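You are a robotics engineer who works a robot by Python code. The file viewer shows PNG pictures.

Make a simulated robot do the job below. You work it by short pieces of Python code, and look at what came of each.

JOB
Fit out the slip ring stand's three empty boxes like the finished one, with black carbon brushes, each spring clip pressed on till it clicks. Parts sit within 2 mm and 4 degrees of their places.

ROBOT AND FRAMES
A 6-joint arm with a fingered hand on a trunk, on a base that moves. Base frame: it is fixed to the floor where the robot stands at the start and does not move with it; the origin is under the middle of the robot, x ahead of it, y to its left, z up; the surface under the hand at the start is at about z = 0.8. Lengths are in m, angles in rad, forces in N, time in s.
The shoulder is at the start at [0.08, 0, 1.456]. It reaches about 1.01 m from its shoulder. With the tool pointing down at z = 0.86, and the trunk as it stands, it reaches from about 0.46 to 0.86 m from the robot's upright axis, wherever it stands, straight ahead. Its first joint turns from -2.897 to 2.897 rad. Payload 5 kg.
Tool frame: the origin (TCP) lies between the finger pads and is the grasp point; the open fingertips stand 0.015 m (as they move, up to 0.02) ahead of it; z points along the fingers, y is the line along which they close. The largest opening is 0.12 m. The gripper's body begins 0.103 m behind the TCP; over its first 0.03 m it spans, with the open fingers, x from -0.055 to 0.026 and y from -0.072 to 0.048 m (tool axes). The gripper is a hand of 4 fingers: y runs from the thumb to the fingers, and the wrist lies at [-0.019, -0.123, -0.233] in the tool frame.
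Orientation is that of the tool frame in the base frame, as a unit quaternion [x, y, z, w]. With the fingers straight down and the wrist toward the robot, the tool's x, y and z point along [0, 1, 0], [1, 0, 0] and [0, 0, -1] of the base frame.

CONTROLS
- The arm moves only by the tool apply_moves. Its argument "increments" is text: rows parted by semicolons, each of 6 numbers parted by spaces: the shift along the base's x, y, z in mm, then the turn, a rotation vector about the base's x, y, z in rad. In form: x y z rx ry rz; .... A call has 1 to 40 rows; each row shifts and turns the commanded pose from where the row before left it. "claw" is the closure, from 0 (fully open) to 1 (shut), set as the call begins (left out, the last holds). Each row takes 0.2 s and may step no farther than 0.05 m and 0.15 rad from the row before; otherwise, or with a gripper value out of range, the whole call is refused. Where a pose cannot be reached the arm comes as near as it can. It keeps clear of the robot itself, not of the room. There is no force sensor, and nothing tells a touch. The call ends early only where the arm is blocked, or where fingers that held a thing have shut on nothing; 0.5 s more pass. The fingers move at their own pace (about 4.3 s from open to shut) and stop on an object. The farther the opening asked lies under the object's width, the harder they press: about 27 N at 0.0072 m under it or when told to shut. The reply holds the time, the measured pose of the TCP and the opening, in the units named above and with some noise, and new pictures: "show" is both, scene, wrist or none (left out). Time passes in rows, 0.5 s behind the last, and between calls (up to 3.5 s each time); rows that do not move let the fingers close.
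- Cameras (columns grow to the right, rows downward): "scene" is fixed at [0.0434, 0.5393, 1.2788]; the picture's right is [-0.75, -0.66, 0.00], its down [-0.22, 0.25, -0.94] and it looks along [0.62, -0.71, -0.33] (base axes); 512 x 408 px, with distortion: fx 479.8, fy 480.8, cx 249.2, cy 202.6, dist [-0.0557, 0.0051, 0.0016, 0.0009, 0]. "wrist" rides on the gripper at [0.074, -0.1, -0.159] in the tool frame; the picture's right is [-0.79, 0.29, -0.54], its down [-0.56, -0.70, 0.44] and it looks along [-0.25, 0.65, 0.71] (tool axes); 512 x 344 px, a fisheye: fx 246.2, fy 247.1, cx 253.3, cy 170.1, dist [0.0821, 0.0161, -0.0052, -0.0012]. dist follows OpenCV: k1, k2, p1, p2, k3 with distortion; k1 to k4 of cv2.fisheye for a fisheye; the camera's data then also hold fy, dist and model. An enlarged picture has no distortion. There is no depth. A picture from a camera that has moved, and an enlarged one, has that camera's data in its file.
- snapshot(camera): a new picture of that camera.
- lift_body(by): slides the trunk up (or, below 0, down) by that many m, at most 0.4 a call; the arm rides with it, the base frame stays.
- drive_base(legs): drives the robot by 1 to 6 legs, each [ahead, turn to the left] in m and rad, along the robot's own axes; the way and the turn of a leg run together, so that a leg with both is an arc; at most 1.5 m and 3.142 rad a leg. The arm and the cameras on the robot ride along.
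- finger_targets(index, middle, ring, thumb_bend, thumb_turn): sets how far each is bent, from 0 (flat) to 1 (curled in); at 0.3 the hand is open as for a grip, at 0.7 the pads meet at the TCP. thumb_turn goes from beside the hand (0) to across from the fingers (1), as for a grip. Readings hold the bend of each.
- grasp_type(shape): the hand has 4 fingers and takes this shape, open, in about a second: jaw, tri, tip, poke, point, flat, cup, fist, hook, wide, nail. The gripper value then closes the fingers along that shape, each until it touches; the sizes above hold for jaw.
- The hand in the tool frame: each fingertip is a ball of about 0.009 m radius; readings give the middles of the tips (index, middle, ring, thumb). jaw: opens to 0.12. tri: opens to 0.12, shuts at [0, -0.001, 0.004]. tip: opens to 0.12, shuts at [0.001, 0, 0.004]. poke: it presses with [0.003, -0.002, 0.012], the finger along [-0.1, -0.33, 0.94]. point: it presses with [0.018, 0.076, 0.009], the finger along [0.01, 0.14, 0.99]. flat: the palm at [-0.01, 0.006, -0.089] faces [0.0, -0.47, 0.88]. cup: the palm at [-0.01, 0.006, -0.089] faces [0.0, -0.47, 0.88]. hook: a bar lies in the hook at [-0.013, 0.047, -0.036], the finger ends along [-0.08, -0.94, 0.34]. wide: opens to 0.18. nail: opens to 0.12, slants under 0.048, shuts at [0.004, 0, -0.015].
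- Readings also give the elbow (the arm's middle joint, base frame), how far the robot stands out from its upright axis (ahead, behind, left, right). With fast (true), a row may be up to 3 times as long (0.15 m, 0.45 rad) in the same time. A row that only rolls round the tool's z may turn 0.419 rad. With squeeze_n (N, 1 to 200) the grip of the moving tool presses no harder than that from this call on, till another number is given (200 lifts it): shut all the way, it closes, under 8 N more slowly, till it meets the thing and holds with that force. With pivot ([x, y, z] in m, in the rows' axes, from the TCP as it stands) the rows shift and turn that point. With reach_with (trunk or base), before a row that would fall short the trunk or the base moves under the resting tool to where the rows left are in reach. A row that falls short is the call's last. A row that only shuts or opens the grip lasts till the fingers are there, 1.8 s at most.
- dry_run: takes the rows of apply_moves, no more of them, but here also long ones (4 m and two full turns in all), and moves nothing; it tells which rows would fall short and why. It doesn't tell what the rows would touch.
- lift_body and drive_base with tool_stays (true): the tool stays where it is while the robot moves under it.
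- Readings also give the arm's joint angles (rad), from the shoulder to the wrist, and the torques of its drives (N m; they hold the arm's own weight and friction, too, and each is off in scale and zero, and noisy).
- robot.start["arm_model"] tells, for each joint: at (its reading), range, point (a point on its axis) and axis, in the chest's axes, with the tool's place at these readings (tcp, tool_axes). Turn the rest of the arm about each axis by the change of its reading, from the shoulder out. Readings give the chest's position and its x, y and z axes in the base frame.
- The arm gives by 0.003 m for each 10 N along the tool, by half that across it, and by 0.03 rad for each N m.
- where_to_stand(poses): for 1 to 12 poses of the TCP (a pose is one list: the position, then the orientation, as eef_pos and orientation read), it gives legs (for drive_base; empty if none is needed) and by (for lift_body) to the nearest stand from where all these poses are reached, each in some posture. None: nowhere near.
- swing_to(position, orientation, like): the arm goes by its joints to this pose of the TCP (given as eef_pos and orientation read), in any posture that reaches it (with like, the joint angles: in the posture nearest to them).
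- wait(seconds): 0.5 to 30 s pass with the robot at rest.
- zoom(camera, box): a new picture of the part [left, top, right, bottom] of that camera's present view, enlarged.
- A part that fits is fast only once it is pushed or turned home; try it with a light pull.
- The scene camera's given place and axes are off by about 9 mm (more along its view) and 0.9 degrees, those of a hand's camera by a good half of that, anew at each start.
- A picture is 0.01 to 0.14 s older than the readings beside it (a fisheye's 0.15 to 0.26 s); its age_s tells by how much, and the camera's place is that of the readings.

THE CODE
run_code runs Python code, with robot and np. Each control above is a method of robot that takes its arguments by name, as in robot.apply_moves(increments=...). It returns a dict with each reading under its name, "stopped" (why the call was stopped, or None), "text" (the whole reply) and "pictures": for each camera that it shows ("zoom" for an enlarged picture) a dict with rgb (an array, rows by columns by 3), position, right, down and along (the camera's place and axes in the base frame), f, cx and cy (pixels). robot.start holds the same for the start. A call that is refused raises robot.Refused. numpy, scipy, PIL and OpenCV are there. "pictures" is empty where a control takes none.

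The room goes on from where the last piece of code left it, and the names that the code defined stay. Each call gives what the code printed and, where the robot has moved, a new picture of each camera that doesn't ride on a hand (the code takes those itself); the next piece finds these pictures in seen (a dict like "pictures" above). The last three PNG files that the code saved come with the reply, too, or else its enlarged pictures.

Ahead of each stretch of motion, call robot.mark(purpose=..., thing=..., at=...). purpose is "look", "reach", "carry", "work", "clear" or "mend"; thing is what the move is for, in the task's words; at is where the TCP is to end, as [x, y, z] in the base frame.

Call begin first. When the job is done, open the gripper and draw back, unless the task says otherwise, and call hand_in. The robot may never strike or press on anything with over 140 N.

Request:
begin()

```text
The code runs in /workdir/runs/start0.
t: 0.0
eef_pos: [0.5065, -0.5043, 1.1297]
orientation: [0.708, 0.707, -0.001, 0.0]
width: 0.1198
shape: jaw
bend: [0.3, 0.3, 0.3, 0.3, 0.97]
fingertips: [[0.0076, 0.0682, 0.0037], [-0.0136, 0.0691, 0.0045], [-0.0358, 0.0688, -0.0005], [0.0001, -0.0692, 0.0022]]
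joint angles: [1.045, 0.768, 0.0, 1.447, 0.565, -1.812, -0.792]
joint torques: [-3.72, 28.54, 2.64, 11.75, 1.04, 1.15, 0.0]
elbow: [0.2356, -0.2701, 1.1901]
trunk travel left (down, up): [-0.735, 0.105]
robot x, y, heading: [-0.0019, -0.0052, -0.003]
stands out: [0.598, 0.296, 0.338, 0.579]
chest position: [0.0004, 0.0001, 1.4555]
chest axes: [[1.0, 0.0, -0.0001], [0.0, 1.0, 0.0002], [0.0001, -0.0002, 1.0]]
at 0 s; pictures: scene
```

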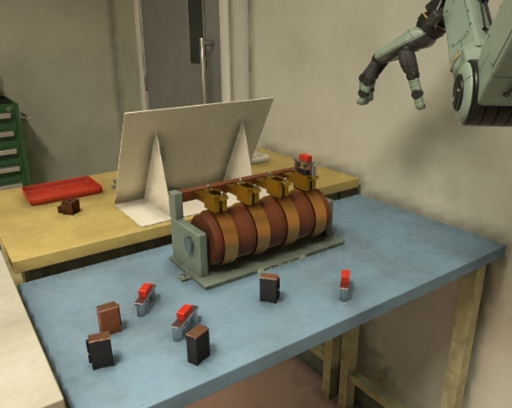

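```python
print(robot.start.keys())
print(robot.start['arm_model'])
from PIL import Image
def sv(p,name,s=1):
    im=Image.fromarray(p['rgb'] if isinstance(p,dict) else p)
    if s!=1: im=im.resize((int(im.width*s),int(im.height*s)),Image.LANCZOS)
    im.save(name)
r=robot.zoom(camera='scene',box=[160,140,360,300]); print(r['text']); z1=r['pictures']['zoom']; print({k:v for k,v in z1.items() if k!='rgb'}, z1['rgb'].shape)
sv(z1,'a.png')
r=robot.zoom(camera='scene',box=[70,260,230,388]); z2=r['pictures']['zoom'];sv(z2,'b.png')
r=robot.snapshot(camera='wrist'); w0=r['pictures']['wrist'];sv(w0,'c.png',2);print({k:v for k,v in w0.items() if k!='rgb'})
```

```text
dict_keys(['stopped', 'text', 't', 'eef_pos', 'orientation', 'width', 'shape', 'bend', 'fingertips', 'joint angles', 'joint torques', 'elbow', 'trunk travel left (down, up)', 'robot x, y, heading', 'stands out', 'chest position', 'chest axes', 'pictures', 'arm_model'])
{'at': [1.0458, 0.76742, 0.0, 1.44723, 0.56584, -1.8113, -0.79308], 'range': [[-2.86234, 2.86234], [-1.15192, 2.16421], [0.0, 0.0], [0.03491, 2.56563], [-2.86234, 2.86234], [-2.00713, 2.00713], [-3.00197, 3.00197]], 'point': [[0.0799, 0.0003, 0.1051], [0.0799, 0.0003, 0.0001], [0.1224, -0.0731, -0.0878], [0.2356, -0.2685, -0.266], [0.2908, -0.3638, -0.2316], [0.3835, -0.5237, -0.0928], [0.4256, -0.5238, -0.1487]], 'axis': [[0.0001, -0.0002, -1.0], [-0.8653, -0.5013, 0.0], [0.0, 0.0, 0.0], [-0.8653, -0.5013, 0.0], [0.4009, -0.6919, 0.6005], [-0.5691, -0.7017, -0.4287], [0.6018, -0.0003, -0.7986]], 'slides': [False, False, False, False, False, False, False], 'tcp': [0.5064, -0.5044, -0.3258], 'tool_axes': [[0.0001, 1.0, -0.0002], [1.0, -0.0001, 0.0], [0.0, -0.0002, -1.0]]}
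2.55 times; it has an f, cx and cy of its own
{'position': array([0.0434, 0.5393, 1.2788]), 'right': array([-0.7541, -0.6568,  0.    ]), 'down': array([-0.2161,  0.2482, -0.9443]), 'along': array([ 0.6202, -0.7121, -0.3291]), 'f': 1223.2, 'cx': 228.2, 'cy': 160.4, 'age_s': 0.017} (410, 512, 3)
{'position': array([ 0.4061, -0.4318,  1.2878]), 'right': array([ 0.288 , -0.7899,  0.5414]), 'down': array([-0.7016, -0.5587, -0.4421]), 'along': array([ 0.6517, -0.2526, -0.7152]), 'f': 246.2, 'cx': 253.3, 'cy': 170.1, 'fy': 247.1, 'dist': array([ 0.0821,  0.0161, -0.0052, -0.0012]), 'model': 'fisheye', 'age_s': 0.221}
at 0 s; pictures: a.png, b.png, c.png
```

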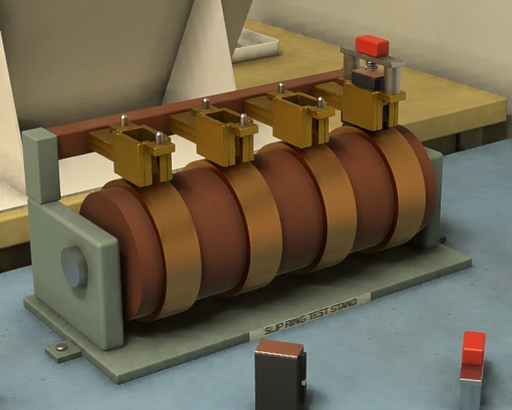

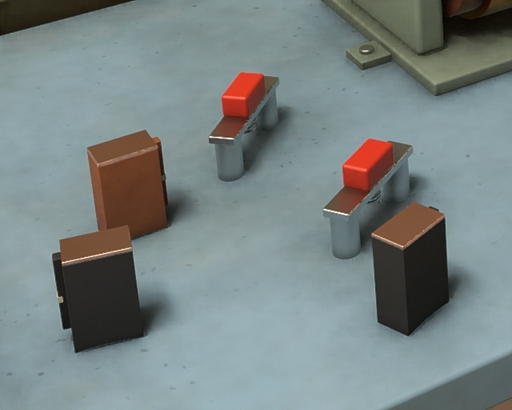

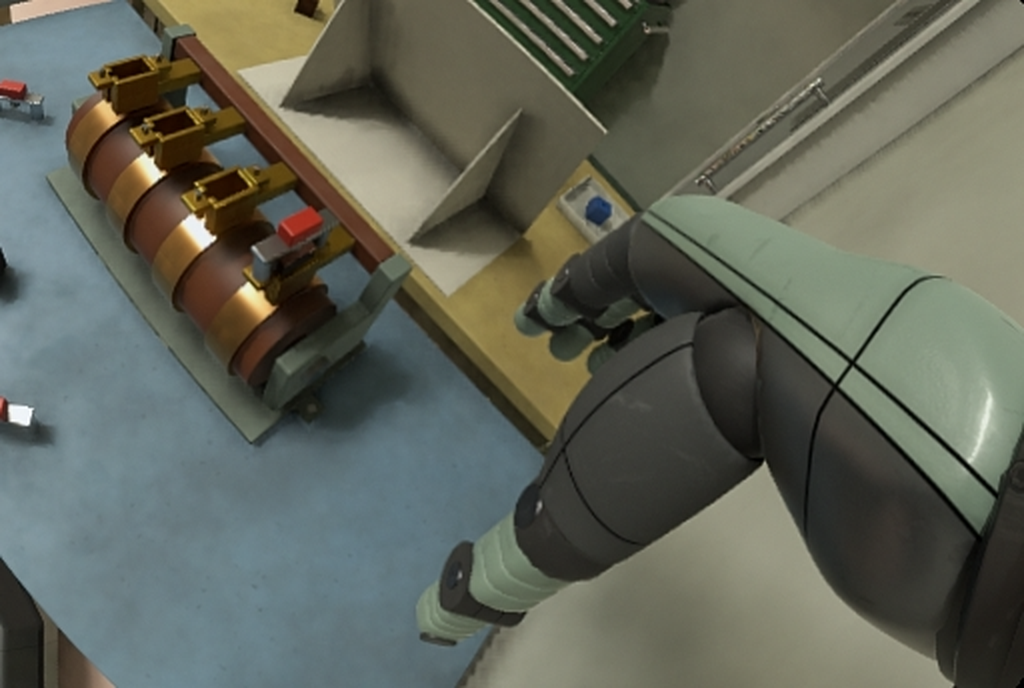

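```python
def zm(cam,box,name=None,s=2):
    r=robot.zoom(camera=cam,box=list(box)); p=r['pictures']['zoom']
    if name: sv(p,name,s)
    return p
zA=zm('scene',[265,145,350,213],'a.png')
zB=zm('scene',[190,165,275,233],'b.png')
zC=zm('wrist',[90,70,190,170],'c.png')
print({k:v for k,v in zC.items() if k!='rgb'})
```

```text
{'position': array([ 0.4061, -0.4318,  1.2878]), 'right': array([ 0.288 , -0.7899,  0.5414]), 'down': array([-0.7016, -0.5587, -0.4421]), 'along': array([ 0.6517, -0.2526, -0.7152]), 'f': 985.5, 'cx': 769.2, 'cy': 490.9, 'age_s': 0.221}
at 0 s; pictures: a.png, b.png, c.png
```

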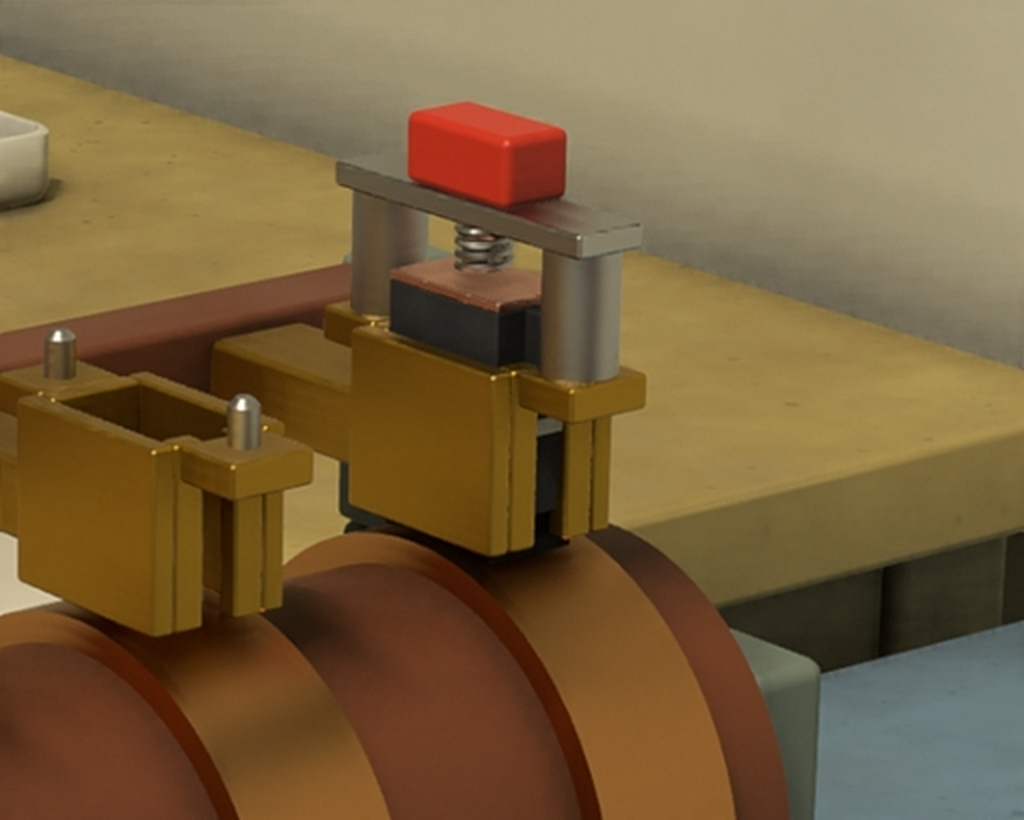

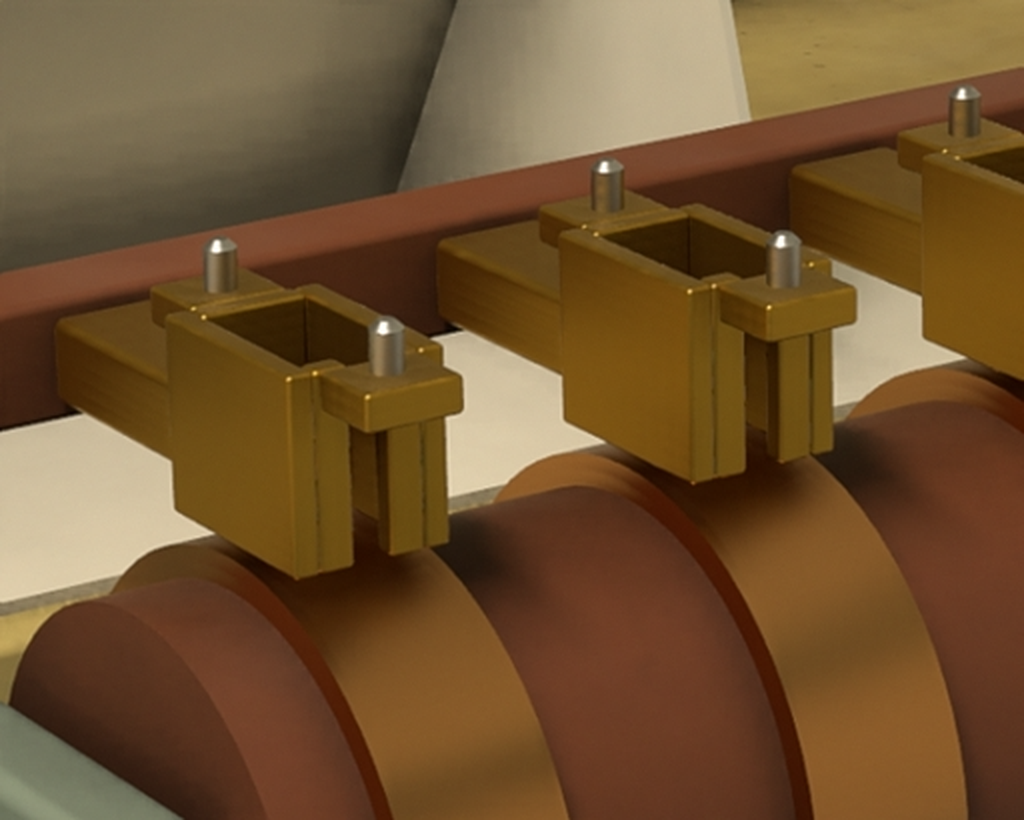

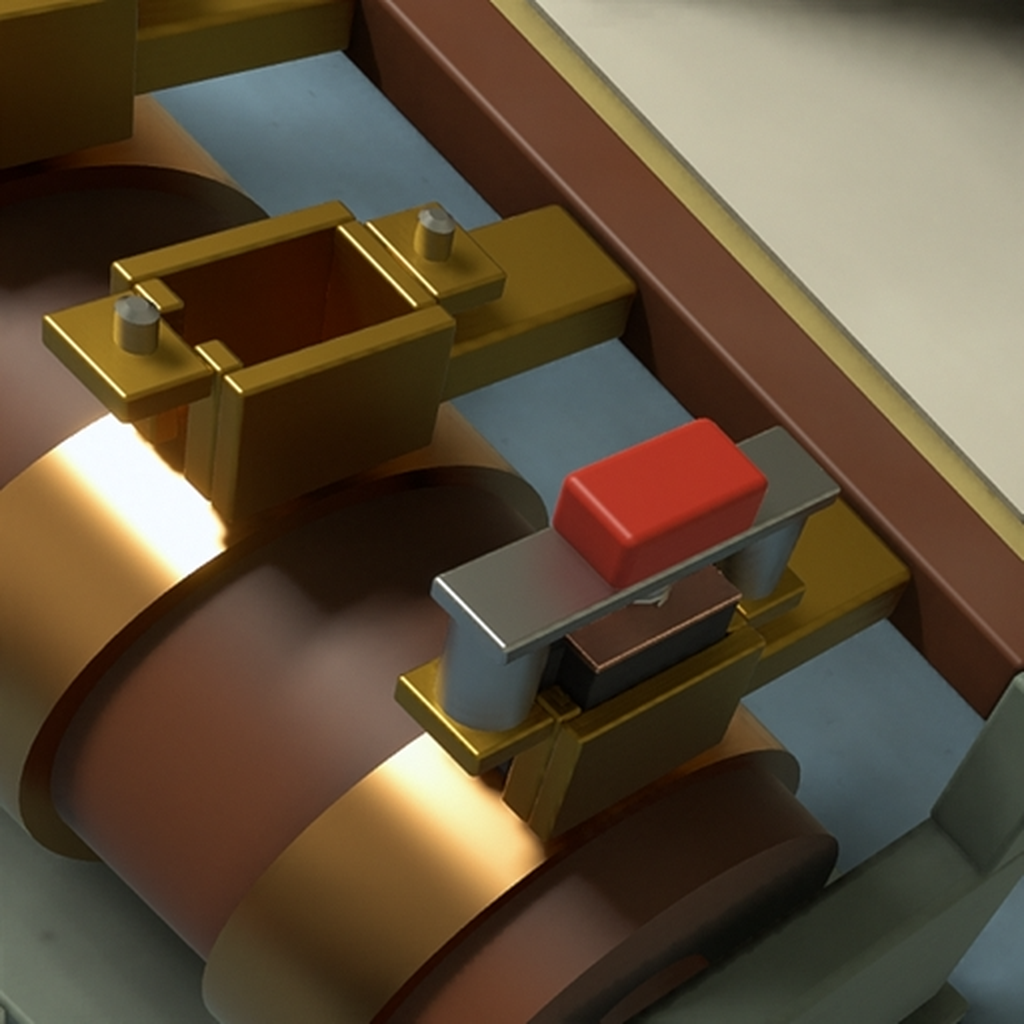

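```python
zD=zm('scene',[70,298,165,374],'a.png')
zE=zm('scene',[135,295,230,371],'b.png')
zF=zm('scene',[252,240,362,328],'c.png')
```

```text
at 0 s; pictures: a.png, b.png, c.png
```

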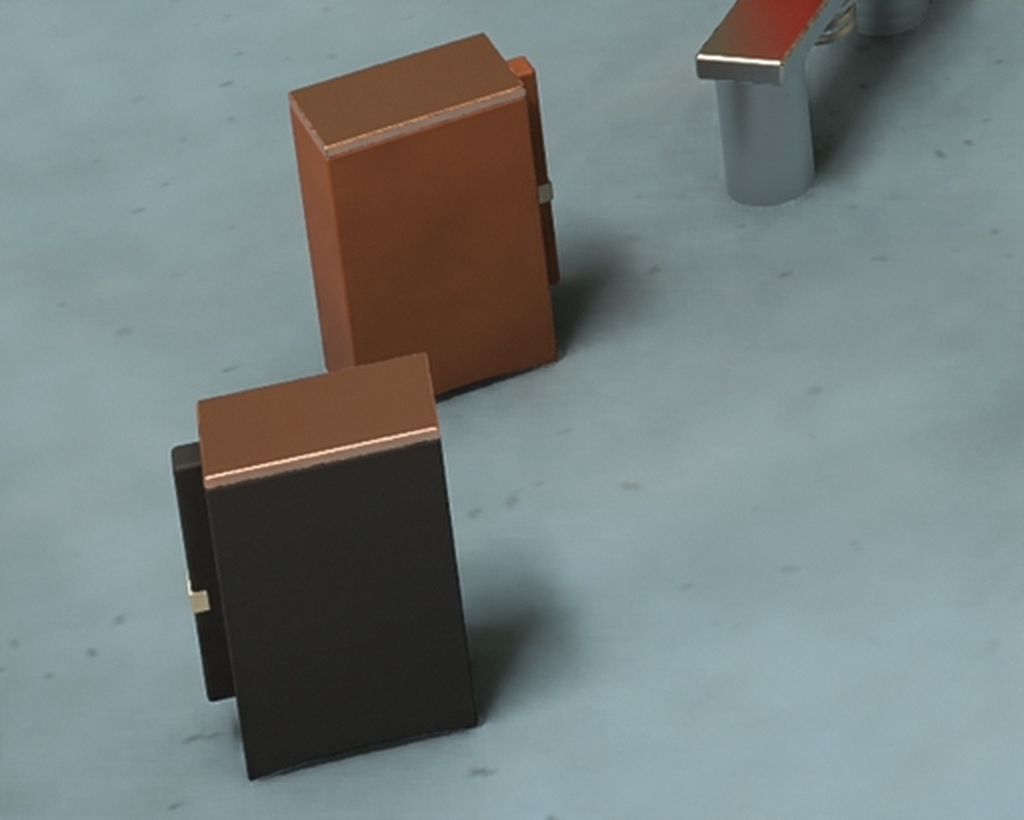

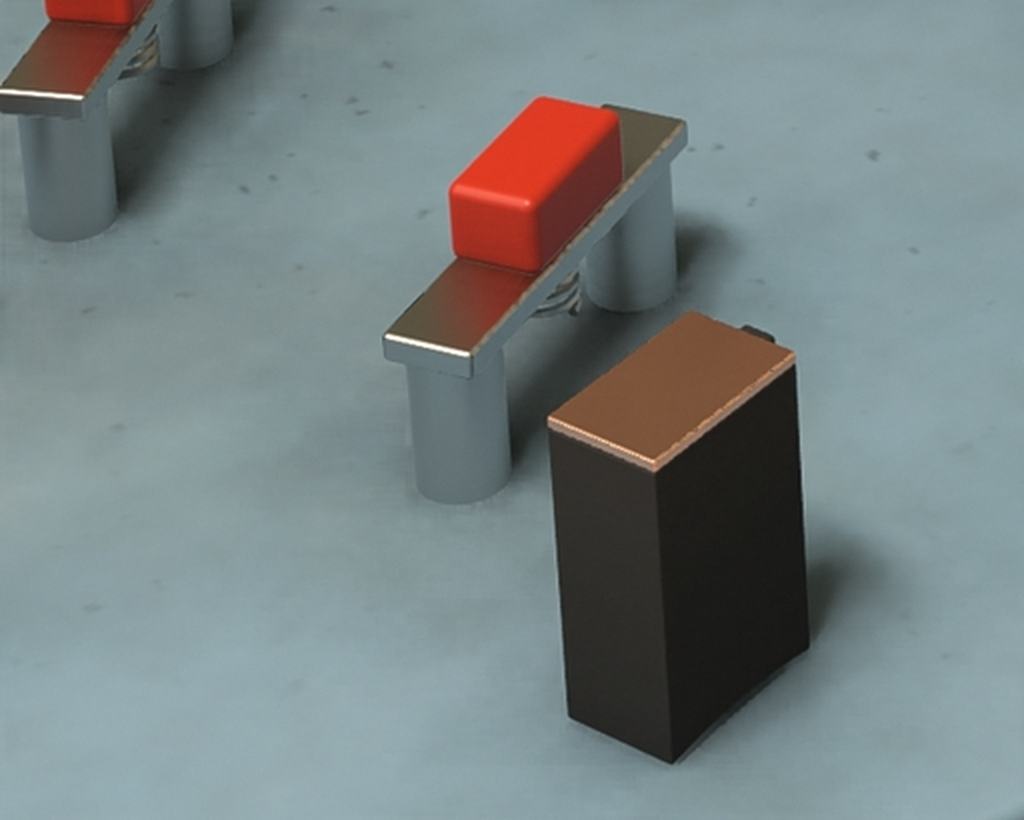

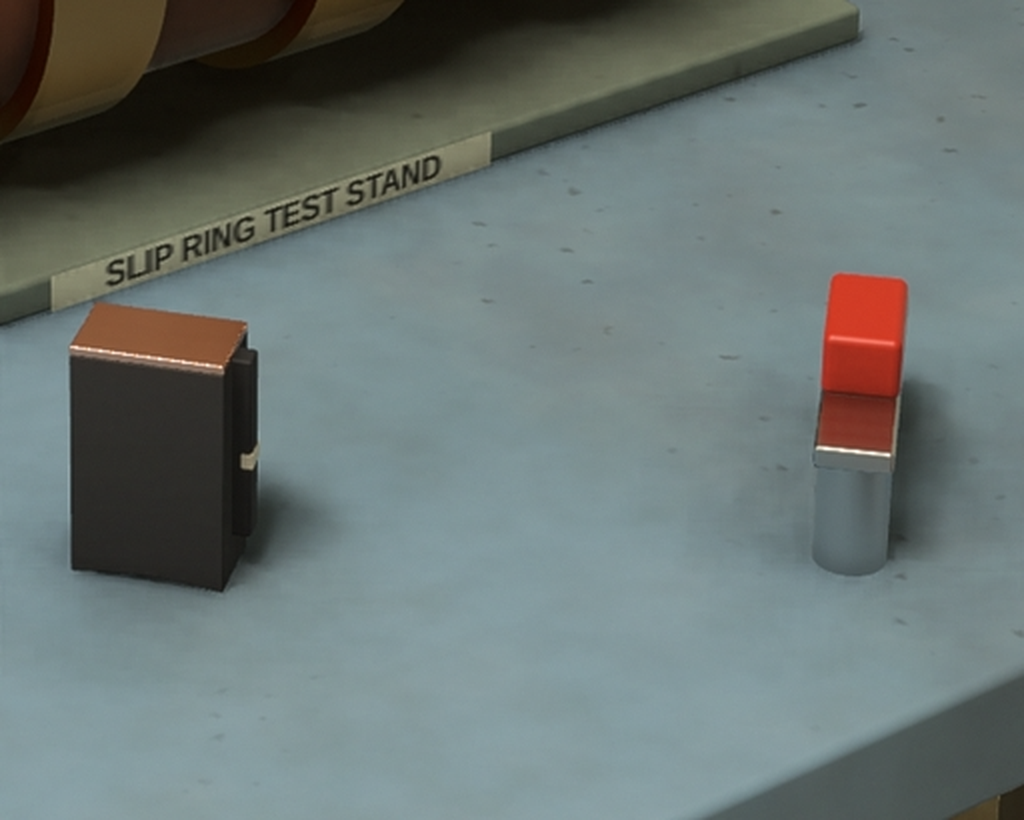

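```python
import cv2
from scipy.spatial.transform import Rotation as Rot
from scipy.optimize import least_squares
np.set_printoptions(precision=4,suppress=True,linewidth=150)
def camR(p):
    R=np.array([p['right'],p['down'],p['along']]).T
    u,s,vt=np.linalg.svd(R); return u@vt
def ray(p,u,v,s=2):
    u=(u+.5)/s-.5; v=(v+.5)/s-.5
    d=camR(p)@np.array([(u-p['cx'])/p['f'],(v-p['cy'])/p.get('fy',p['f']),1]); return np.array(p['position']),d/np.linalg.norm(d)
def onz(p,u,v,z,s=2):
    o,d=ray(p,u,v,s); return o+d*(z-o[2])/d[2]
def tri(rs):
    A=np.zeros((3,3));b=np.zeros(3)
    for o,d in rs:
        M=np.eye(3)-np.outer(d,d);A+=M;b+=M@o
    x=np.linalg.solve(A,b); return x,[round(float(np.linalg.norm(np.cross(x-o,d))),4) for o,d in rs]
print(tri([ray(zA,60,331),ray(zC,436,213)]))
print(tri([ray(zA,244,397),ray(zC,136,303)]))
print('clip plate',tri([ray(zA,578,237),ray(zC,436,577)]),tri([ray(zA,640,224),ray(zC,505,653)]))
for z in (0.8,):
    print('B1',onz(zD,250,779,z),onz(zD,478,725,z))
    print('B2',onz(zE,569,715,z),onz(zE,672,764,z),onz(zE,809,648,z))
    print('B3',onz(zF,72,569,z),onz(zF,223,590,z))
    print('C1',onz(zE,72,215,z),onz(zE,195,48,z))
    print('C2',onz(zE,463,475,z),onz(zE,631,285,z))
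    print('C3',onz(zF,850,555,z))
    print('brown',onz(zD,557,359,z))
zG=zm('wrist',[20,10,120,110],'a.png')
zH=zm('wrist',[0,0,220,230],'b.png')
zI=zm('scene',[115,265,200,333],'c.png')
```

```text
(array([ 0.6901, -0.2809,  0.9826]), [0.0062, 0.0062])
(array([ 0.6351, -0.2663,  0.9834]), [0.0067, 0.0067])
clip plate (array([ 0.6092, -0.3349,  1.0038]), [0.0075, 0.0075]) (array([ 0.6048, -0.3498,  1.0039]), [0.008, 0.008])
B1 [0.6159 0.2447 0.8   ] [0.6015 0.2164 0.8   ]
B2 [0.5239 0.1339 0.8   ] [0.5045 0.1315 0.8   ] [0.5085 0.0999 0.8   ]
B3 [ 0.5549 -0.0786  0.8   ] [ 0.5264 -0.0926  0.8   ]
C1 [0.6874 0.1002 0.8   ] [0.7155 0.0518 0.8   ]
C2 [0.5803 0.1053 0.8   ] [0.5996 0.0519 0.8   ]
C3 [ 0.437  -0.1887  0.8   ]
brown [0.6701 0.1553 0.8   ]
at 0 s; pictures: a.png, b.png, c.png
```

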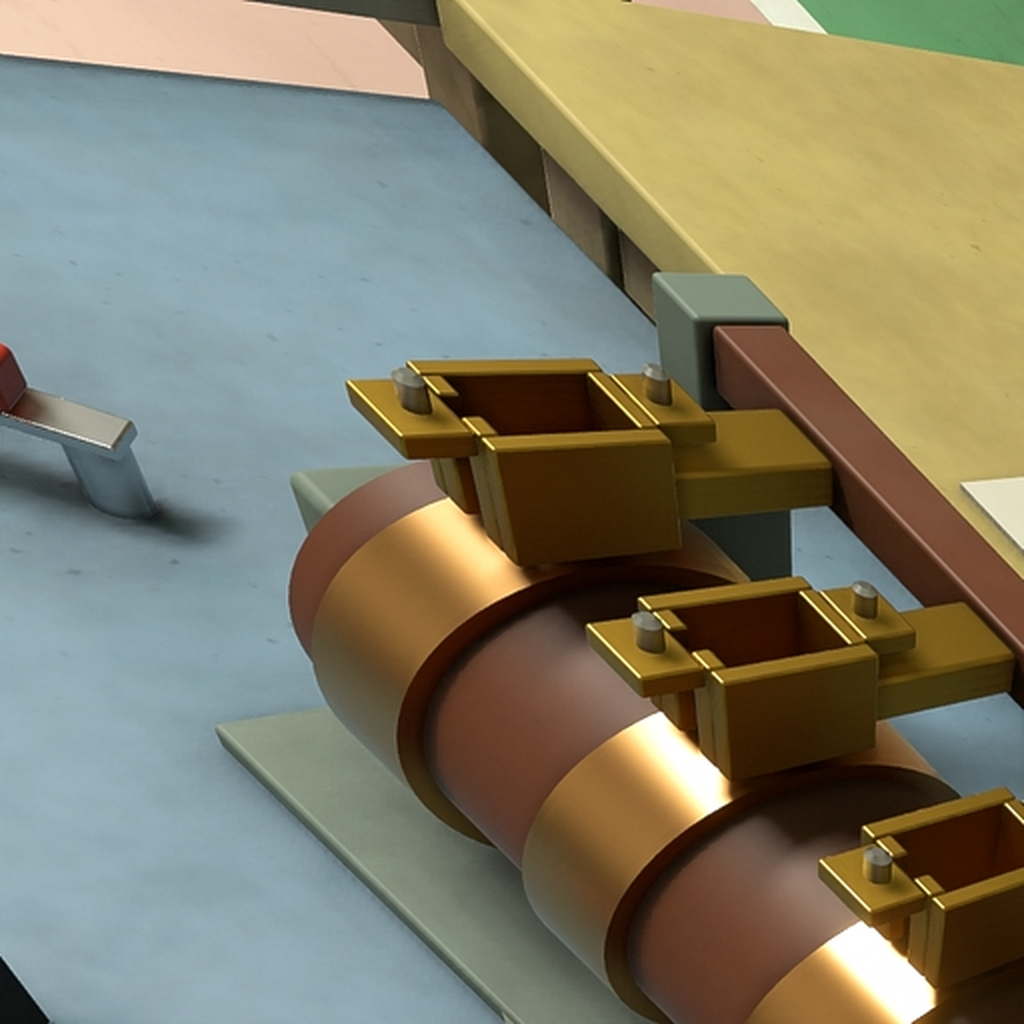

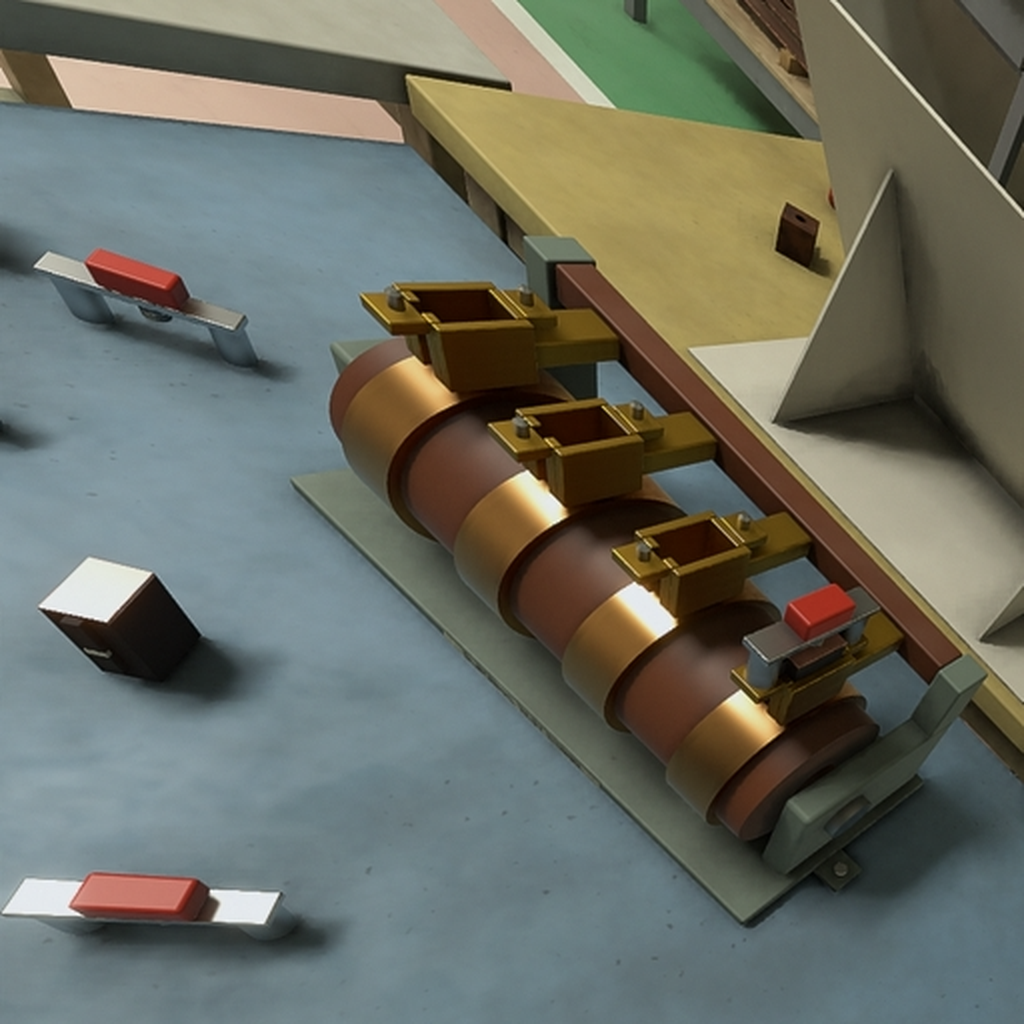

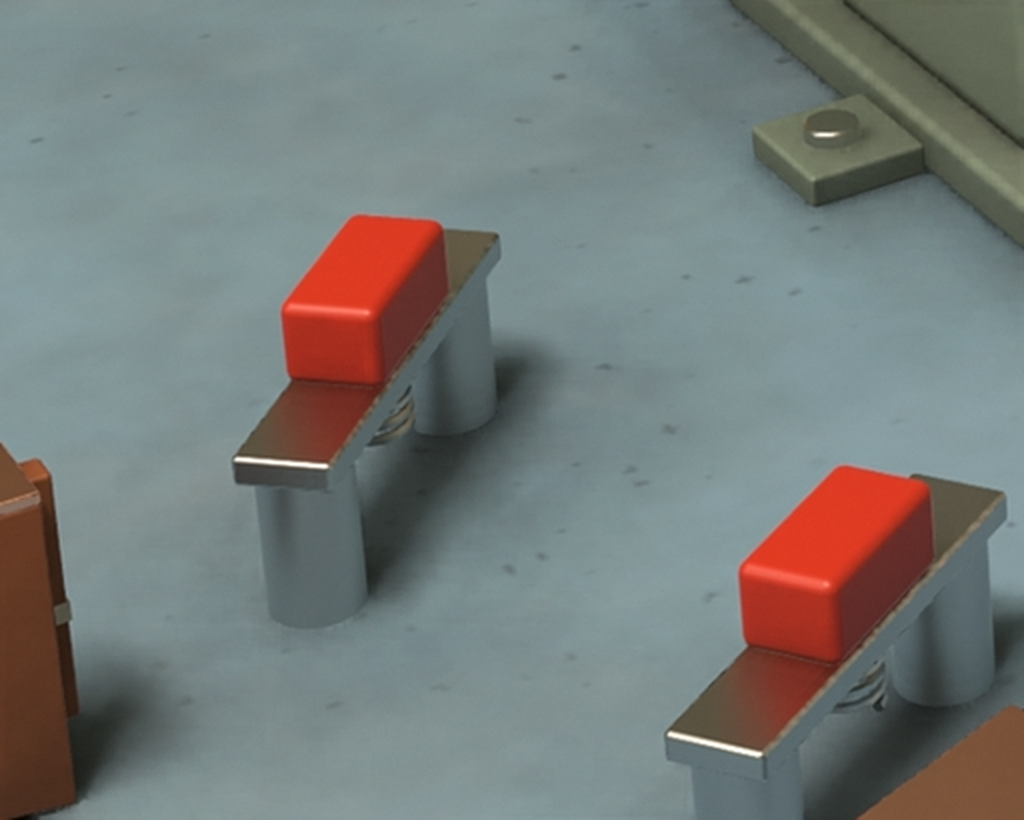

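```python
for k in ['eef_pos','orientation','width','fingertips','joint angles']: print(k,repr(robot.start[k]))
r=robot.snapshot(camera='wrist'); print(r.keys(), r['text']); print(r['pictures']['wrist']['position'])
zJ=zm('scene',[345,45,435,117],'a.png')
zK=zm('wrist',[245,115,330,200],'b.png')
zL=zm('wrist',[195,250,280,335],'c.png')
import os; print(os.cpu_count())
```

```text
eef_pos [0.5065, -0.5043, 1.1297]
orientation [0.708, 0.707, -0.001, 0.0]
width 0.1198
fingertips [[0.0076, 0.0682, 0.0037], [-0.0136, 0.0691, 0.0045], [-0.0358, 0.0688, -0.0005], [0.0001, -0.0692, 0.0022]]
joint angles [1.045, 0.768, 0.0, 1.447, 0.565, -1.812, -0.792]
dict_keys(['stopped', 'text', 'taken', 'pictures']) taken
[ 0.4061 -0.4318  1.2878]
2
at 0 s; pictures: a.png, b.png, c.png
```

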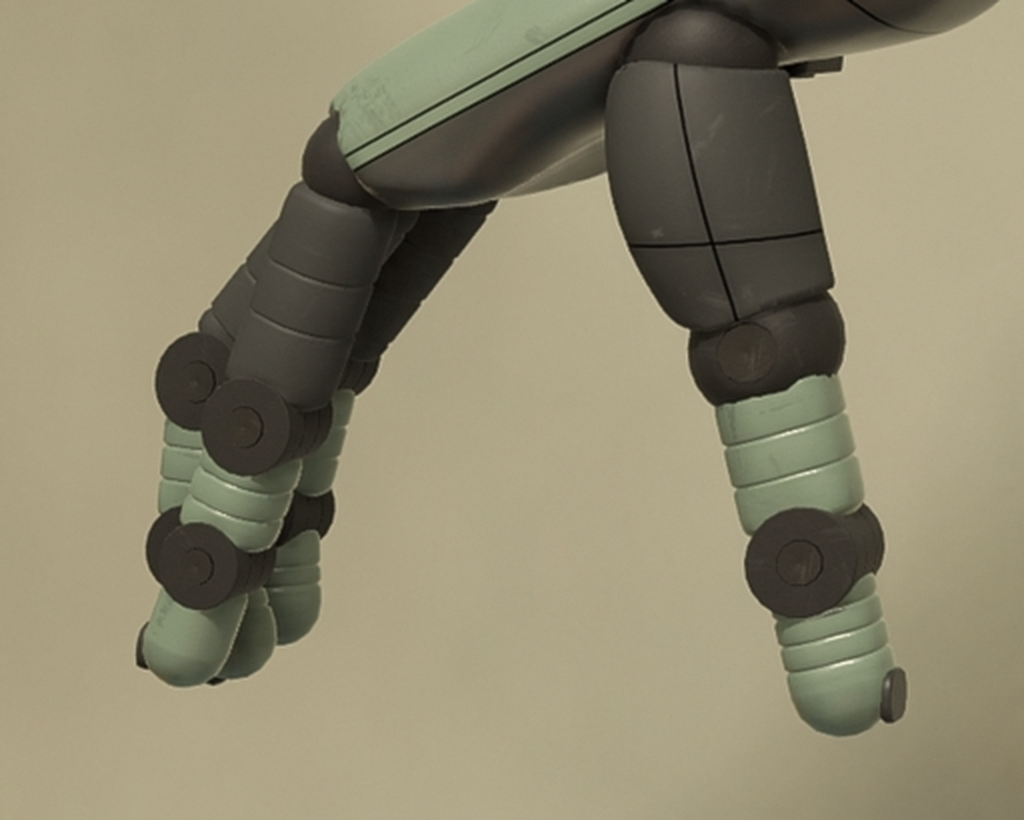

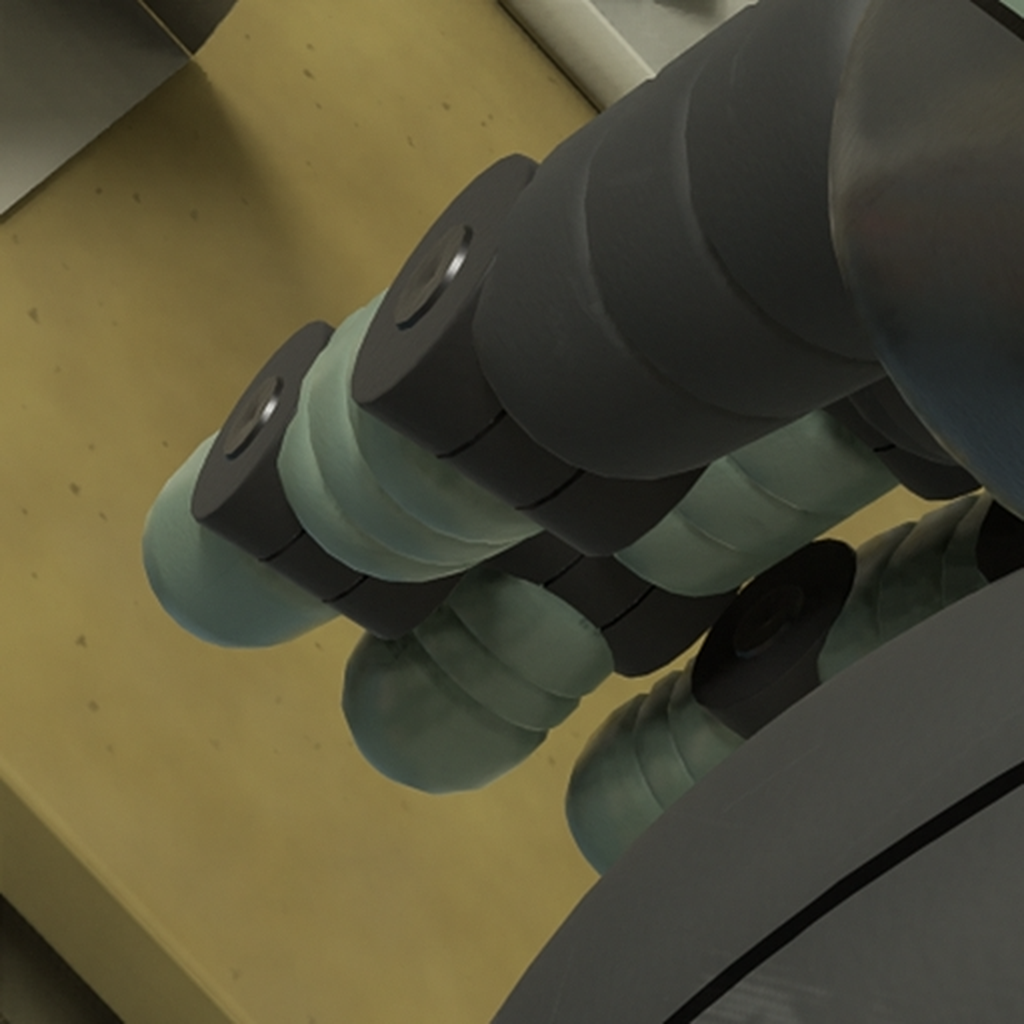

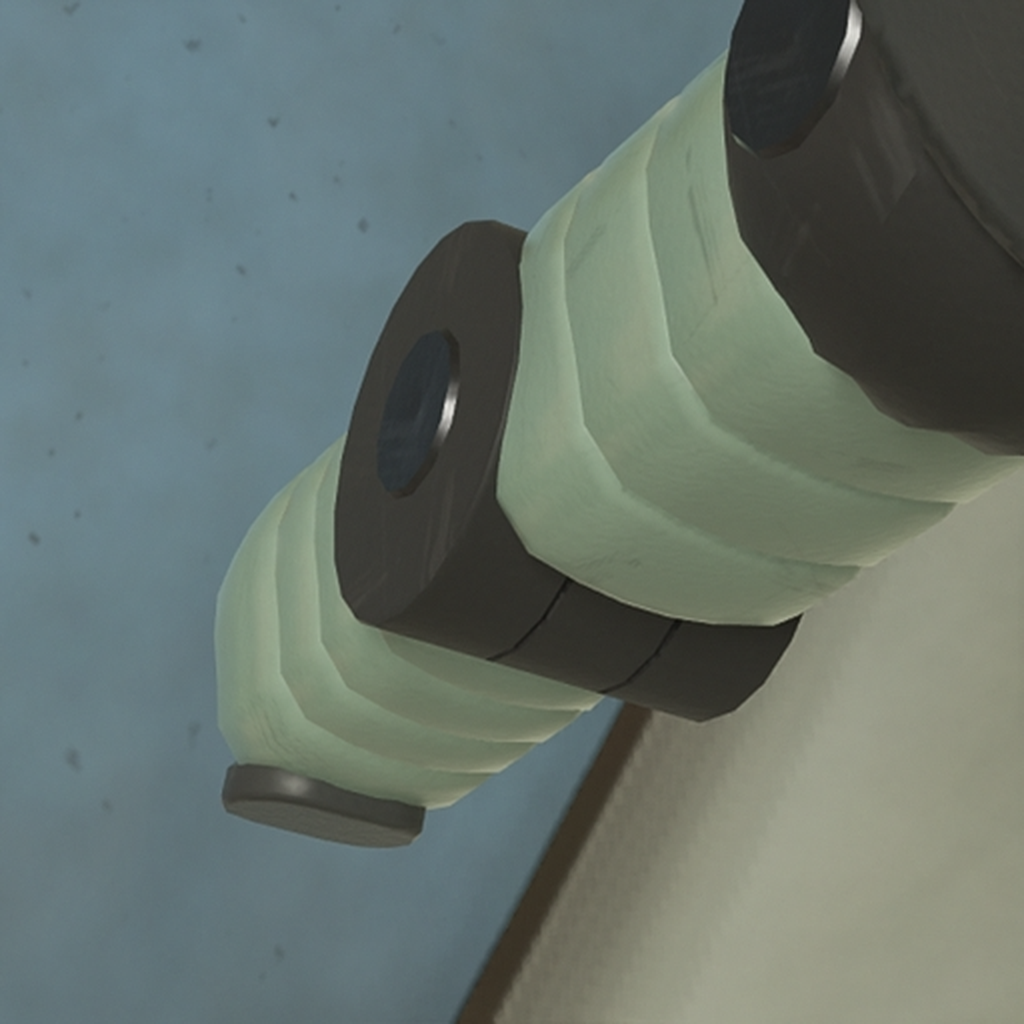

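```python
def Rz(a): 
    c,s=np.cos(a),np.sin(a); return np.array([[c,-s,0],[s,c,0],[0,0,1.]])
def RV(v): return cv2.Rodrigues(np.array(v,float))[0]
def tcp(r): return np.array(r['eef_pos']),Rot.from_quat(r['orientation']).as_matrix()
S0=robot.start
p0=np.array(S0['eef_pos']); R0=np.array([[0,1,0],[1,0,0],[0,0,-1.]])
print('handeye',R0.T@(w0['position']-p0), tcp(S0)[1].T@(w0['position']-p0)); print(R0.T@camR(w0)); print(tcp(S0)[1].T@camR(w0))
for p in (z1,z2,zA,zB,zD,zE,zF,zI,zJ): p['cam']='scene'
for p in (zC,zG,zH,zK,zL): p['cam']='wrist'
P=dict(ds=np.zeros(6),dw=np.zeros(6),zt=np.array([0.8]),st=np.array([0.70,-0.13,0.973,-0.26]),sd=np.array([0.073,0.0285,0.01,0.02,0.014,0.035]),
 bd=np.array([0.016,0.01,0.05]),cd=np.array([0.036,0.007,0.03]),
 B1=np.array([0.617,0.226,1.1]),B2=np.array([0.516,0.117,-1.45]),B3=np.array([0.545,-0.095,3.6]),B4=np.array([0.68,0.165,-2.2]),
 C1=np.array([0.70,0.076,-1.05]),C2=np.array([0.59,0.078,-1.22]),C3=np.array([0.452,-0.213,-1.0]),F1=np.array([0.56,-0.4,0.81]),F2=np.array([0.65,-0.05,0.81]))
def campose0(p,P):
    d=P['ds'] if p['cam']=='scene' else P['dw']; R=camR(p)
    return p['position']+R@d[:3],R@RV(d[3:])
def proj0(p,P,X):
    o,R=campose0(p,P); c=(X-o)@R
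    return np.array([c[0]/c[2]*p['f']+p['cx'],c[1]/c[2]*p['f']+p['cy']])
def pt(P,k):
    if k[0]=='pin':
        s=P['st'];d=P['sd']; return s[:3]+Rz(s[3])@np.array([k[2]*d[1],-(k[1]-1)*d[0],d[2]])
    if k[0]=='box':
        s=P['st'];d=P['sd']; return s[:3]+Rz(s[3])@np.array([k[2]*d[3],-(k[1]-1)*d[0]+k[3]*d[4],-d[5]*(1-k[4])])
    if k[0][0] in 'BC':
        s=P[k[0]];d=P['bd' if k[0][0]=='B' else 'cd']; return np.array([s[0],s[1],P['zt'][0]])+Rz(s[2])@(d*np.array(k[1:]))
    if k[0]=='tip': return p0+R0@np.array(S0['fingertips'][k[1]])
    return P[k[0]]
O=[]
def add(p,L,w=1):
    for k,u,v in L: O.append((p,k,np.array([u,v])/2-.25,w))
add(zB,[(('pin',1,1),220,241),(('pin',1,-1),386,320),(('pin',2,1),607,162),(('pin',2,-1),784,234),(('pin',3,1),965,88),
 (('box',1,-1,1,1),289,378),(('box',1,1,1,1),167,315),(('box',1,1,-1,1),309,285),(('box',1,-1,-1,1),442,346),(('box',1,-1,1,0),296,579),(('box',1,-1,-1,0),448,541),(('box',1,1,1,0),175,507),
 (('box',2,-1,1,1),693,290),(('box',2,1,1,1),560,232),(('box',2,1,-1,1),697,205),(('box',2,-1,-1,1),831,260),(('box',2,-1,1,0),694,483),(('box',2,-1,-1,0),833,449),(('box',2,1,1,0),564,417)])
add(zA,[(('pin',3,1),60,331),(('pin',3,-1),244,397),(('box',3,-1,1,1),155,450),(('box',3,1,1,1),18,397),(('box',3,1,-1,1),141,372),(('box',3,-1,-1,1),284,421),(('box',3,-1,1,0),162,636),(('box',3,-1,-1,0),282,605),(('box',3,1,1,0),20,578),
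 (('box',4,-1,1,1),492,377),(('box',4,1,1,1),352,329),(('box',4,-1,1,0),493,556),(('box',4,-1,-1,0),608,527),(('box',4,1,1,0),349,504)])
add(zC,[(('pin',3,-1),136,303),(('pin',3,1),436,213),(('box',3,-1,1,1),111,264),(('box',3,1,1,1),340,201),(('box',3,1,-1,1),456,320),(('box',3,-1,-1,1),240,394),(('box',3,1,-1,0),431,443)])
add(zG,[(('pin',1,-1),405,373),(('pin',1,1),655,368),(('pin',2,-1),646,618),(('pin',2,1),865,586),(('pin',3,-1),878,853),
 (('box',1,-1,1,1),408,360),(('box',1,1,1,1),592,359),(('box',1,1,-1,1),671,442),(('box',1,-1,-1,1),494,449),(('box',1,1,-1,0),680,547),(('box',1,-1,-1,0),519,565),
 (('box',2,-1,1,1),638,597),(('box',2,1,1,1),801,577),(('box',2,1,-1,1),878,655),(('box',2,-1,-1,1),723,685),(('box',2,1,-1,0),874,747),(('box',2,-1,-1,0),731,780)])
add(zF,[(('B3',-1,1,1),97,303),(('B3',1,1,1),247,322),(('B3',1,-1,1),224,367),(('B3',-1,-1,1),70,347),(('B3',-1,-1,0),72,569),(('B3',1,-1,0),223,590),(('C3',-1,1,1),814,449),(('C3',-1,-1,1),894,455),(('F1',),858,10)])
add(zH,[(('B3',1,1,1),110,623),(('B3',-1,1,1),154,572),(('B3',-1,-1,1),89,558),(('B3',1,-1,1),39,607),(('B3',1,1,0),162,681),(('B3',-1,1,0),201,636),
 (('C1',-1,-1,1),34,266),(('C1',-1,1,1),49,252),(('C1',1,1,1),247,316),(('C1',1,-1,1),236,329),(('C3',-1,1,1),22,879),(('C3',-1,-1,1),2,913),(('C3',1,1,1),282,892),(('C3',1,-1,1),267,923),(('F1',),745,921),(('F2',),291,478)])
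add(zG,[(('C1',1,1,1),131,421),(('C1',1,-1,1),113,449),(('F2',),217,728)])
add(z1,[(('F2',),234,752)],.5)
add(zD,[(('B1',1,-1,1),198,402),(('B1',-1,-1,1),426,352),(('B1',-1,1,1),438,429),(('B1',1,1,1),206,479),(('B1',1,1,0),250,779),(('B1',-1,1,0),478,725),
 (('B4',-1,1,1),289,94),(('B4',1,1,1),484,33),(('B4',1,-1,1),524,87),(('B4',-1,-1,1),328,149),(('B4',1,-1,0),557,359)])
add(zE,[(('B2',-1,1,1),548,419),(('B2',1,1,1),692,311),(('B2',1,-1,1),795,352),(('B2',-1,-1,1),655,463),(('B2',-1,1,0),569,715),(('B2',-1,-1,0),672,764),(('B2',1,-1,0),809,648)])
add(zI,[(('C1',-1,1,1),233,459),(('C1',-1,-1,1),329,464),(('C1',1,-1,1),499,233),(('C2',-1,1,1),667,733),(('C2',-1,-1,1),764,753),(('C2',1,-1,1),1005,492),(('C2',1,1,1),914,474)])
add(zJ,[(('tip',3),841,683),(('tip',0),187,642)],.4)
add(zK,[(('tip',0),245,545),(('tip',1),443,692)],.15)
add(zL,[(('tip',3),385,650)],.08)
def pack(P,keys): return np.concatenate([P[k] for k in keys])
def unpack(P,keys,x):
    Q=dict(P);i=0
    for k in keys: n=len(P[k]);Q[k]=x[i:i+n].copy();i+=n
    return Q
keys=list(P)
def res(x):
    Q=unpack(P,keys,x)
    r=[(proj0(p,Q,pt(Q,k))-uv)*w/0.7 for p,k,uv,w in O]
    r+=[Q['ds']/np.array([.005,.005,.008,.009,.009,.009]),Q['dw']/np.array([.003,.003,.004,.005,.005,.005])]
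    return np.concatenate(r)
s=least_squares(res,pack(P,keys),x_scale=0.01,loss='soft_l1')
P=unpack(P,keys,s.x); sd=unpack(P,keys,np.sqrt(np.diag(np.linalg.inv(s.jac.T@s.jac))))
for k in keys: print(k,P[k],sd[k])
print(np.sqrt(np.mean(s.fun**2)))
for p,k,uv,w in O:
    e=proj0(p,P,pt(P,k))-uv
    if np.abs(e).max()>1.3: print(p['cam'],k,e)
```

```text
handeye [ 0.0725 -0.1004 -0.1581] [ 0.0721 -0.1007 -0.1581]
[[-0.7899 -0.5588 -0.2526]
 [ 0.288  -0.7017  0.6517]
 [-0.5414  0.4421  0.7152]]
[[-0.7903 -0.5591 -0.2506]
 [ 0.2883 -0.7003  0.6531]
 [-0.5407  0.4439  0.7146]]
ds [ 0.0049  0.003  -0.001  -0.0018  0.0062  0.0174] [0.0051 0.0018 0.0055 0.0013 0.004  0.0015]
dw [-0.0003 -0.0017  0.0013 -0.0043 -0.0018  0.0016] [0.0008 0.0009 0.0014 0.0028 0.0028 0.0029]
zt [0.8009] [0.0019]
st [ 0.6983 -0.1237  0.973  -0.2721] [0.002  0.002  0.0011 0.0041]
sd [0.0799 0.028  0.0091 0.021  0.0148 0.0352] [0.0004 0.0002 0.0001 0.0001 0.0001 0.0002]
bd [0.0158 0.0098 0.0507] [0.0001 0.0001 0.0003]
cd [0.0356 0.0075 0.0281] [0.0002 0.0001 0.0003]
B1 [0.6117 0.2236 1.0678] [0.003  0.0036 0.0077]
B2 [ 0.5076  0.1179 -1.4611] [0.0025 0.0031 0.0077]
B3 [ 0.5313 -0.0897  3.5546] [0.0018 0.0021 0.0086]
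B4 [ 0.6768  0.1652 -1.846 ] [0.0029 0.0034 0.0096]
C1 [ 0.6933  0.0736 -1.041 ] [0.0026 0.0029 0.0057]
C2 [ 0.5809  0.0782 -1.2432] [0.0024 0.0029 0.0053]
C3 [ 0.4351 -0.2031 -1.0919] [0.0014 0.0017 0.0093]
F1 [ 0.5495 -0.4035  0.8088] [0.001  0.0012 0.0019]
F2 [ 0.6503 -0.0386  0.8086] [0.0022 0.0025 0.002 ]
0.8168502871938756
scene ('box', 1, 1, -1, 1) [ 3.2515 -0.5719]
scene ('box', 3, 1, -1, 1) [ 1.9527 -0.0261]
scene ('box', 3, -1, 1, 0) [-3.9448 -0.0717]
scene ('box', 4, -1, 1, 1) [ 1.3157 -0.0165]
scene ('box', 4, -1, 1, 0) [-1.4908 -0.3189]
wrist ('C3', -1, 1, 1) [ 1.3226 -0.5206]
wrist ('tip', 0) [3.4859 1.5016]
wrist ('tip', 1) [-1.4008 -3.7598]
wrist ('tip', 3) [ -3.4592 -13.7851]
at 0 s; pictures: none, as the robot has not moved
```

```python
AM=S0['arm_model']; qa=np.array(AM['at']); rng=np.array(AM['range']); JP=np.array(AM['point']); JA=np.array(AM['axis'])
chest=np.array(S0['chest position']); act=[0,1,3,4,5,6]
def fk(q,ch=None,full=False):
    ch=chest if ch is None else ch
    R=np.eye(3);t=np.zeros(3);pts=[];ax=[]
    for i in act:
        a=JA[i]/np.linalg.norm(JA[i]); pts.append(R@JP[i]+t+ch); ax.append(R@a)
        Ri=RV(a*(q[i]-qa[i])); t=R@(JP[i]-Ri@JP[i])+t; R=R@Ri
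    p=R@np.array(AM['tcp'])+t+ch; Rt=R@np.array(AM['tool_axes']).T
    return (p,Rt,np.array(pts),np.array(ax)) if full else (p,Rt)
def ik(p,R,q0,ch=None,n=60):
    q=np.array(q0,float)
    for _ in range(n):
        pp,RR,pts,ax=fk(q,ch,True)
        e=np.r_[p-pp,0.3*Rot.from_matrix(R@RR.T).as_rotvec()]
        if np.linalg.norm(e)<1e-5: break
        J=np.vstack([np.cross(ax,pp-pts).T,0.3*ax.T])
        dq=J.T@np.linalg.solve(J@J.T+1e-5*np.eye(6),e); m=np.abs(dq).max()
        if m>0.3: dq*=0.3/m
        q[act]+=dq; q=np.clip(q,rng[:,0],rng[:,1])
    return q,np.linalg.norm(e)
def RT(yawdeg): return Rz(np.radians(yawdeg))@R0
def boxc(i,P_=None):
    P_=P_ or P; s=P_['st']; return s[:3]+Rz(s[3])@np.array([0,-(i-1)*P_['sd'][0],0])
def track(q,pa,ya,pb,yb,ch=None,n=20):
    worst=0
    for t in np.linspace(0,1,n+1)[1:]:
        q,e=ik(pa+(pb-pa)*t,RT(ya+(yb-ya)*t),q,ch); worst=max(worst,e)
    return q,round(e,4),round(worst,4)
for nm,pos,yaws in [('B1',np.r_[P['B1'][:2],.85],[-29,151]),('B2',np.r_[P['B2'][:2],.85],[186,-174,6]),('B3',np.r_[P['B3'][:2],.85],[114,-66]),('C1',np.r_[P['C1'][:2],.84],[30]),('C2',np.r_[P['C2'][:2],.84],[19]),('C3',np.r_[P['C3'][:2],.84],[27])]+[(f'box{i}',boxc(i)+[0,0,dz],[74.4,-105.6]) for i in (1,2,3) for dz in (.015,.08)]:
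    for y in yaws:
        print(nm,pos,y,track(qa,p0,0,pos,y))
```

```text
B1 [0.6117 0.2236 0.85  ] -29 (array([-0.5704,  0.2817,  0.    ,  1.425 , -0.5679, -1.3955,  1.0883]), np.float64(0.0), np.float64(0.0))
B1 [0.6117 0.2236 0.85  ] 151 (array([-0.2718,  1.0491,  0.    ,  0.0349,  0.4241, -1.5752, -2.4739]), np.float64(0.0199), np.float64(0.0331))
B2 [0.5076 0.1179 0.85  ] 186 (array([-0.2655,  0.4991,  0.    ,  1.1061,  0.1238, -2.0071, -2.9357]), np.float64(0.0933), np.float64(0.1616))
B2 [0.5076 0.1179 0.85  ] -174 (array([-0.287 ,  0.4955,  0.    ,  1.1213,  0.0871, -2.0071,  3.002 ]), np.float64(0.1461), np.float64(0.1652))
B2 [0.5076 0.1179 0.85  ] 6 (array([-0.2713, -0.1475,  0.    ,  1.9364, -0.1092, -1.1522,  0.1782]), np.float64(0.0), np.float64(0.0))
B3 [ 0.5313 -0.0897  0.85  ] 114 (array([ 0.3588,  0.4522,  0.    ,  1.1639,  0.5038, -2.0071, -2.2128]), np.float64(0.0157), np.float64(0.0306))
B3 [ 0.5313 -0.0897  0.85  ] -66 (array([-0.0375,  0.0108,  0.    ,  1.7729, -0.5932, -1.521 ,  1.1392]), np.float64(0.0), np.float64(0.0))
C1 [0.6933 0.0736 0.84  ] 30 (array([ 0.0096,  0.3458,  0.    ,  1.3011,  0.3511, -1.0973, -0.6058]), np.float64(0.0), np.float64(0.0))
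C2 [0.5809 0.0782 0.84  ] 19 (array([-0.0498,  0.0275,  0.    ,  1.7246,  0.1861, -1.1325, -0.3068]), np.float64(0.0), np.float64(0.0))
C3 [ 0.4351 -0.2031  0.84  ] 27 (array([ 0.8277, -0.0107,  0.    ,  1.7675,  0.6186, -1.5598, -1.2427]), np.float64(0.0), np.float64(0.0))
box1 [ 0.6983 -0.1237  0.988 ] 74.4 (array([ 0.3894,  0.7716,  0.    ,  1.0006,  0.6614, -1.8016, -1.5408]), np.float64(0.0), np.float64(0.0))
box1 [ 0.6983 -0.1237  0.988 ] -105.6 (array([ 0.0006,  0.7067,  0.    ,  1.1234, -0.6705, -1.9404,  1.6275]), np.float64(0.0), np.float64(0.0))
box1 [ 0.6983 -0.1237  1.053 ] 74.4 (array([ 0.3894,  0.8069,  0.    ,  1.1252,  0.6916, -1.9263, -1.4364]), np.float64(0.0), np.float64(0.0))
box1 [ 0.6983 -0.1237  1.053 ] -105.6 (array([ 0.0003,  0.7499,  0.    ,  1.2374, -0.7167, -2.0071,  1.5172]), np.float64(0.0216), np.float64(0.0216))
box2 [ 0.6768 -0.2006  0.988 ] 74.4 (array([ 0.5087,  0.8224,  0.    ,  0.9025,  0.6516, -1.8358, -1.6666]), np.float64(0.0), np.float64(0.0))
box2 [ 0.6768 -0.2006  0.988 ] -105.6 (array([ 0.126 ,  0.6579,  0.    ,  1.2137, -0.6794, -1.8974,  1.4999]), np.float64(0.0), np.float64(0.0))
box2 [ 0.6768 -0.2006  1.053 ] 74.4 (array([ 0.5087,  0.8506,  0.    ,  1.0385,  0.6865, -1.9649, -1.5589]), np.float64(0.0), np.float64(0.0))
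box2 [ 0.6768 -0.2006  1.053 ] -105.6 (array([ 0.126 ,  0.7057,  0.    ,  1.3214, -0.7202, -2.0071,  1.3918]), np.float64(0.0037), np.float64(0.0037))
box3 [ 0.6553 -0.2776  0.988 ] 74.4 (array([ 0.6216,  0.9233,  0.    ,  0.7021,  0.6238, -1.8229, -1.8211]), np.float64(0.0), np.float64(0.0))
box3 [ 0.6553 -0.2776  0.988 ] -105.6 (array([ 0.2561,  0.6397,  0.    ,  1.247 , -0.672 , -1.8315,  1.389 ]), np.float64(0.0), np.float64(0.0))
box3 [ 0.6553 -0.2776  1.053 ] 74.4 (array([ 0.6216,  0.9326,  0.    ,  0.8737,  0.6604, -1.9679, -1.7069]), np.float64(0.0), np.float64(0.0))
box3 [ 0.6553 -0.2776  1.053 ] -105.6 (array([ 0.2561,  0.6892,  0.    ,  1.3528, -0.7048, -1.9516,  1.285 ]), np.float64(0.0), np.float64(0.0))
at 0 s; pictures: none, as the robot has not moved
```

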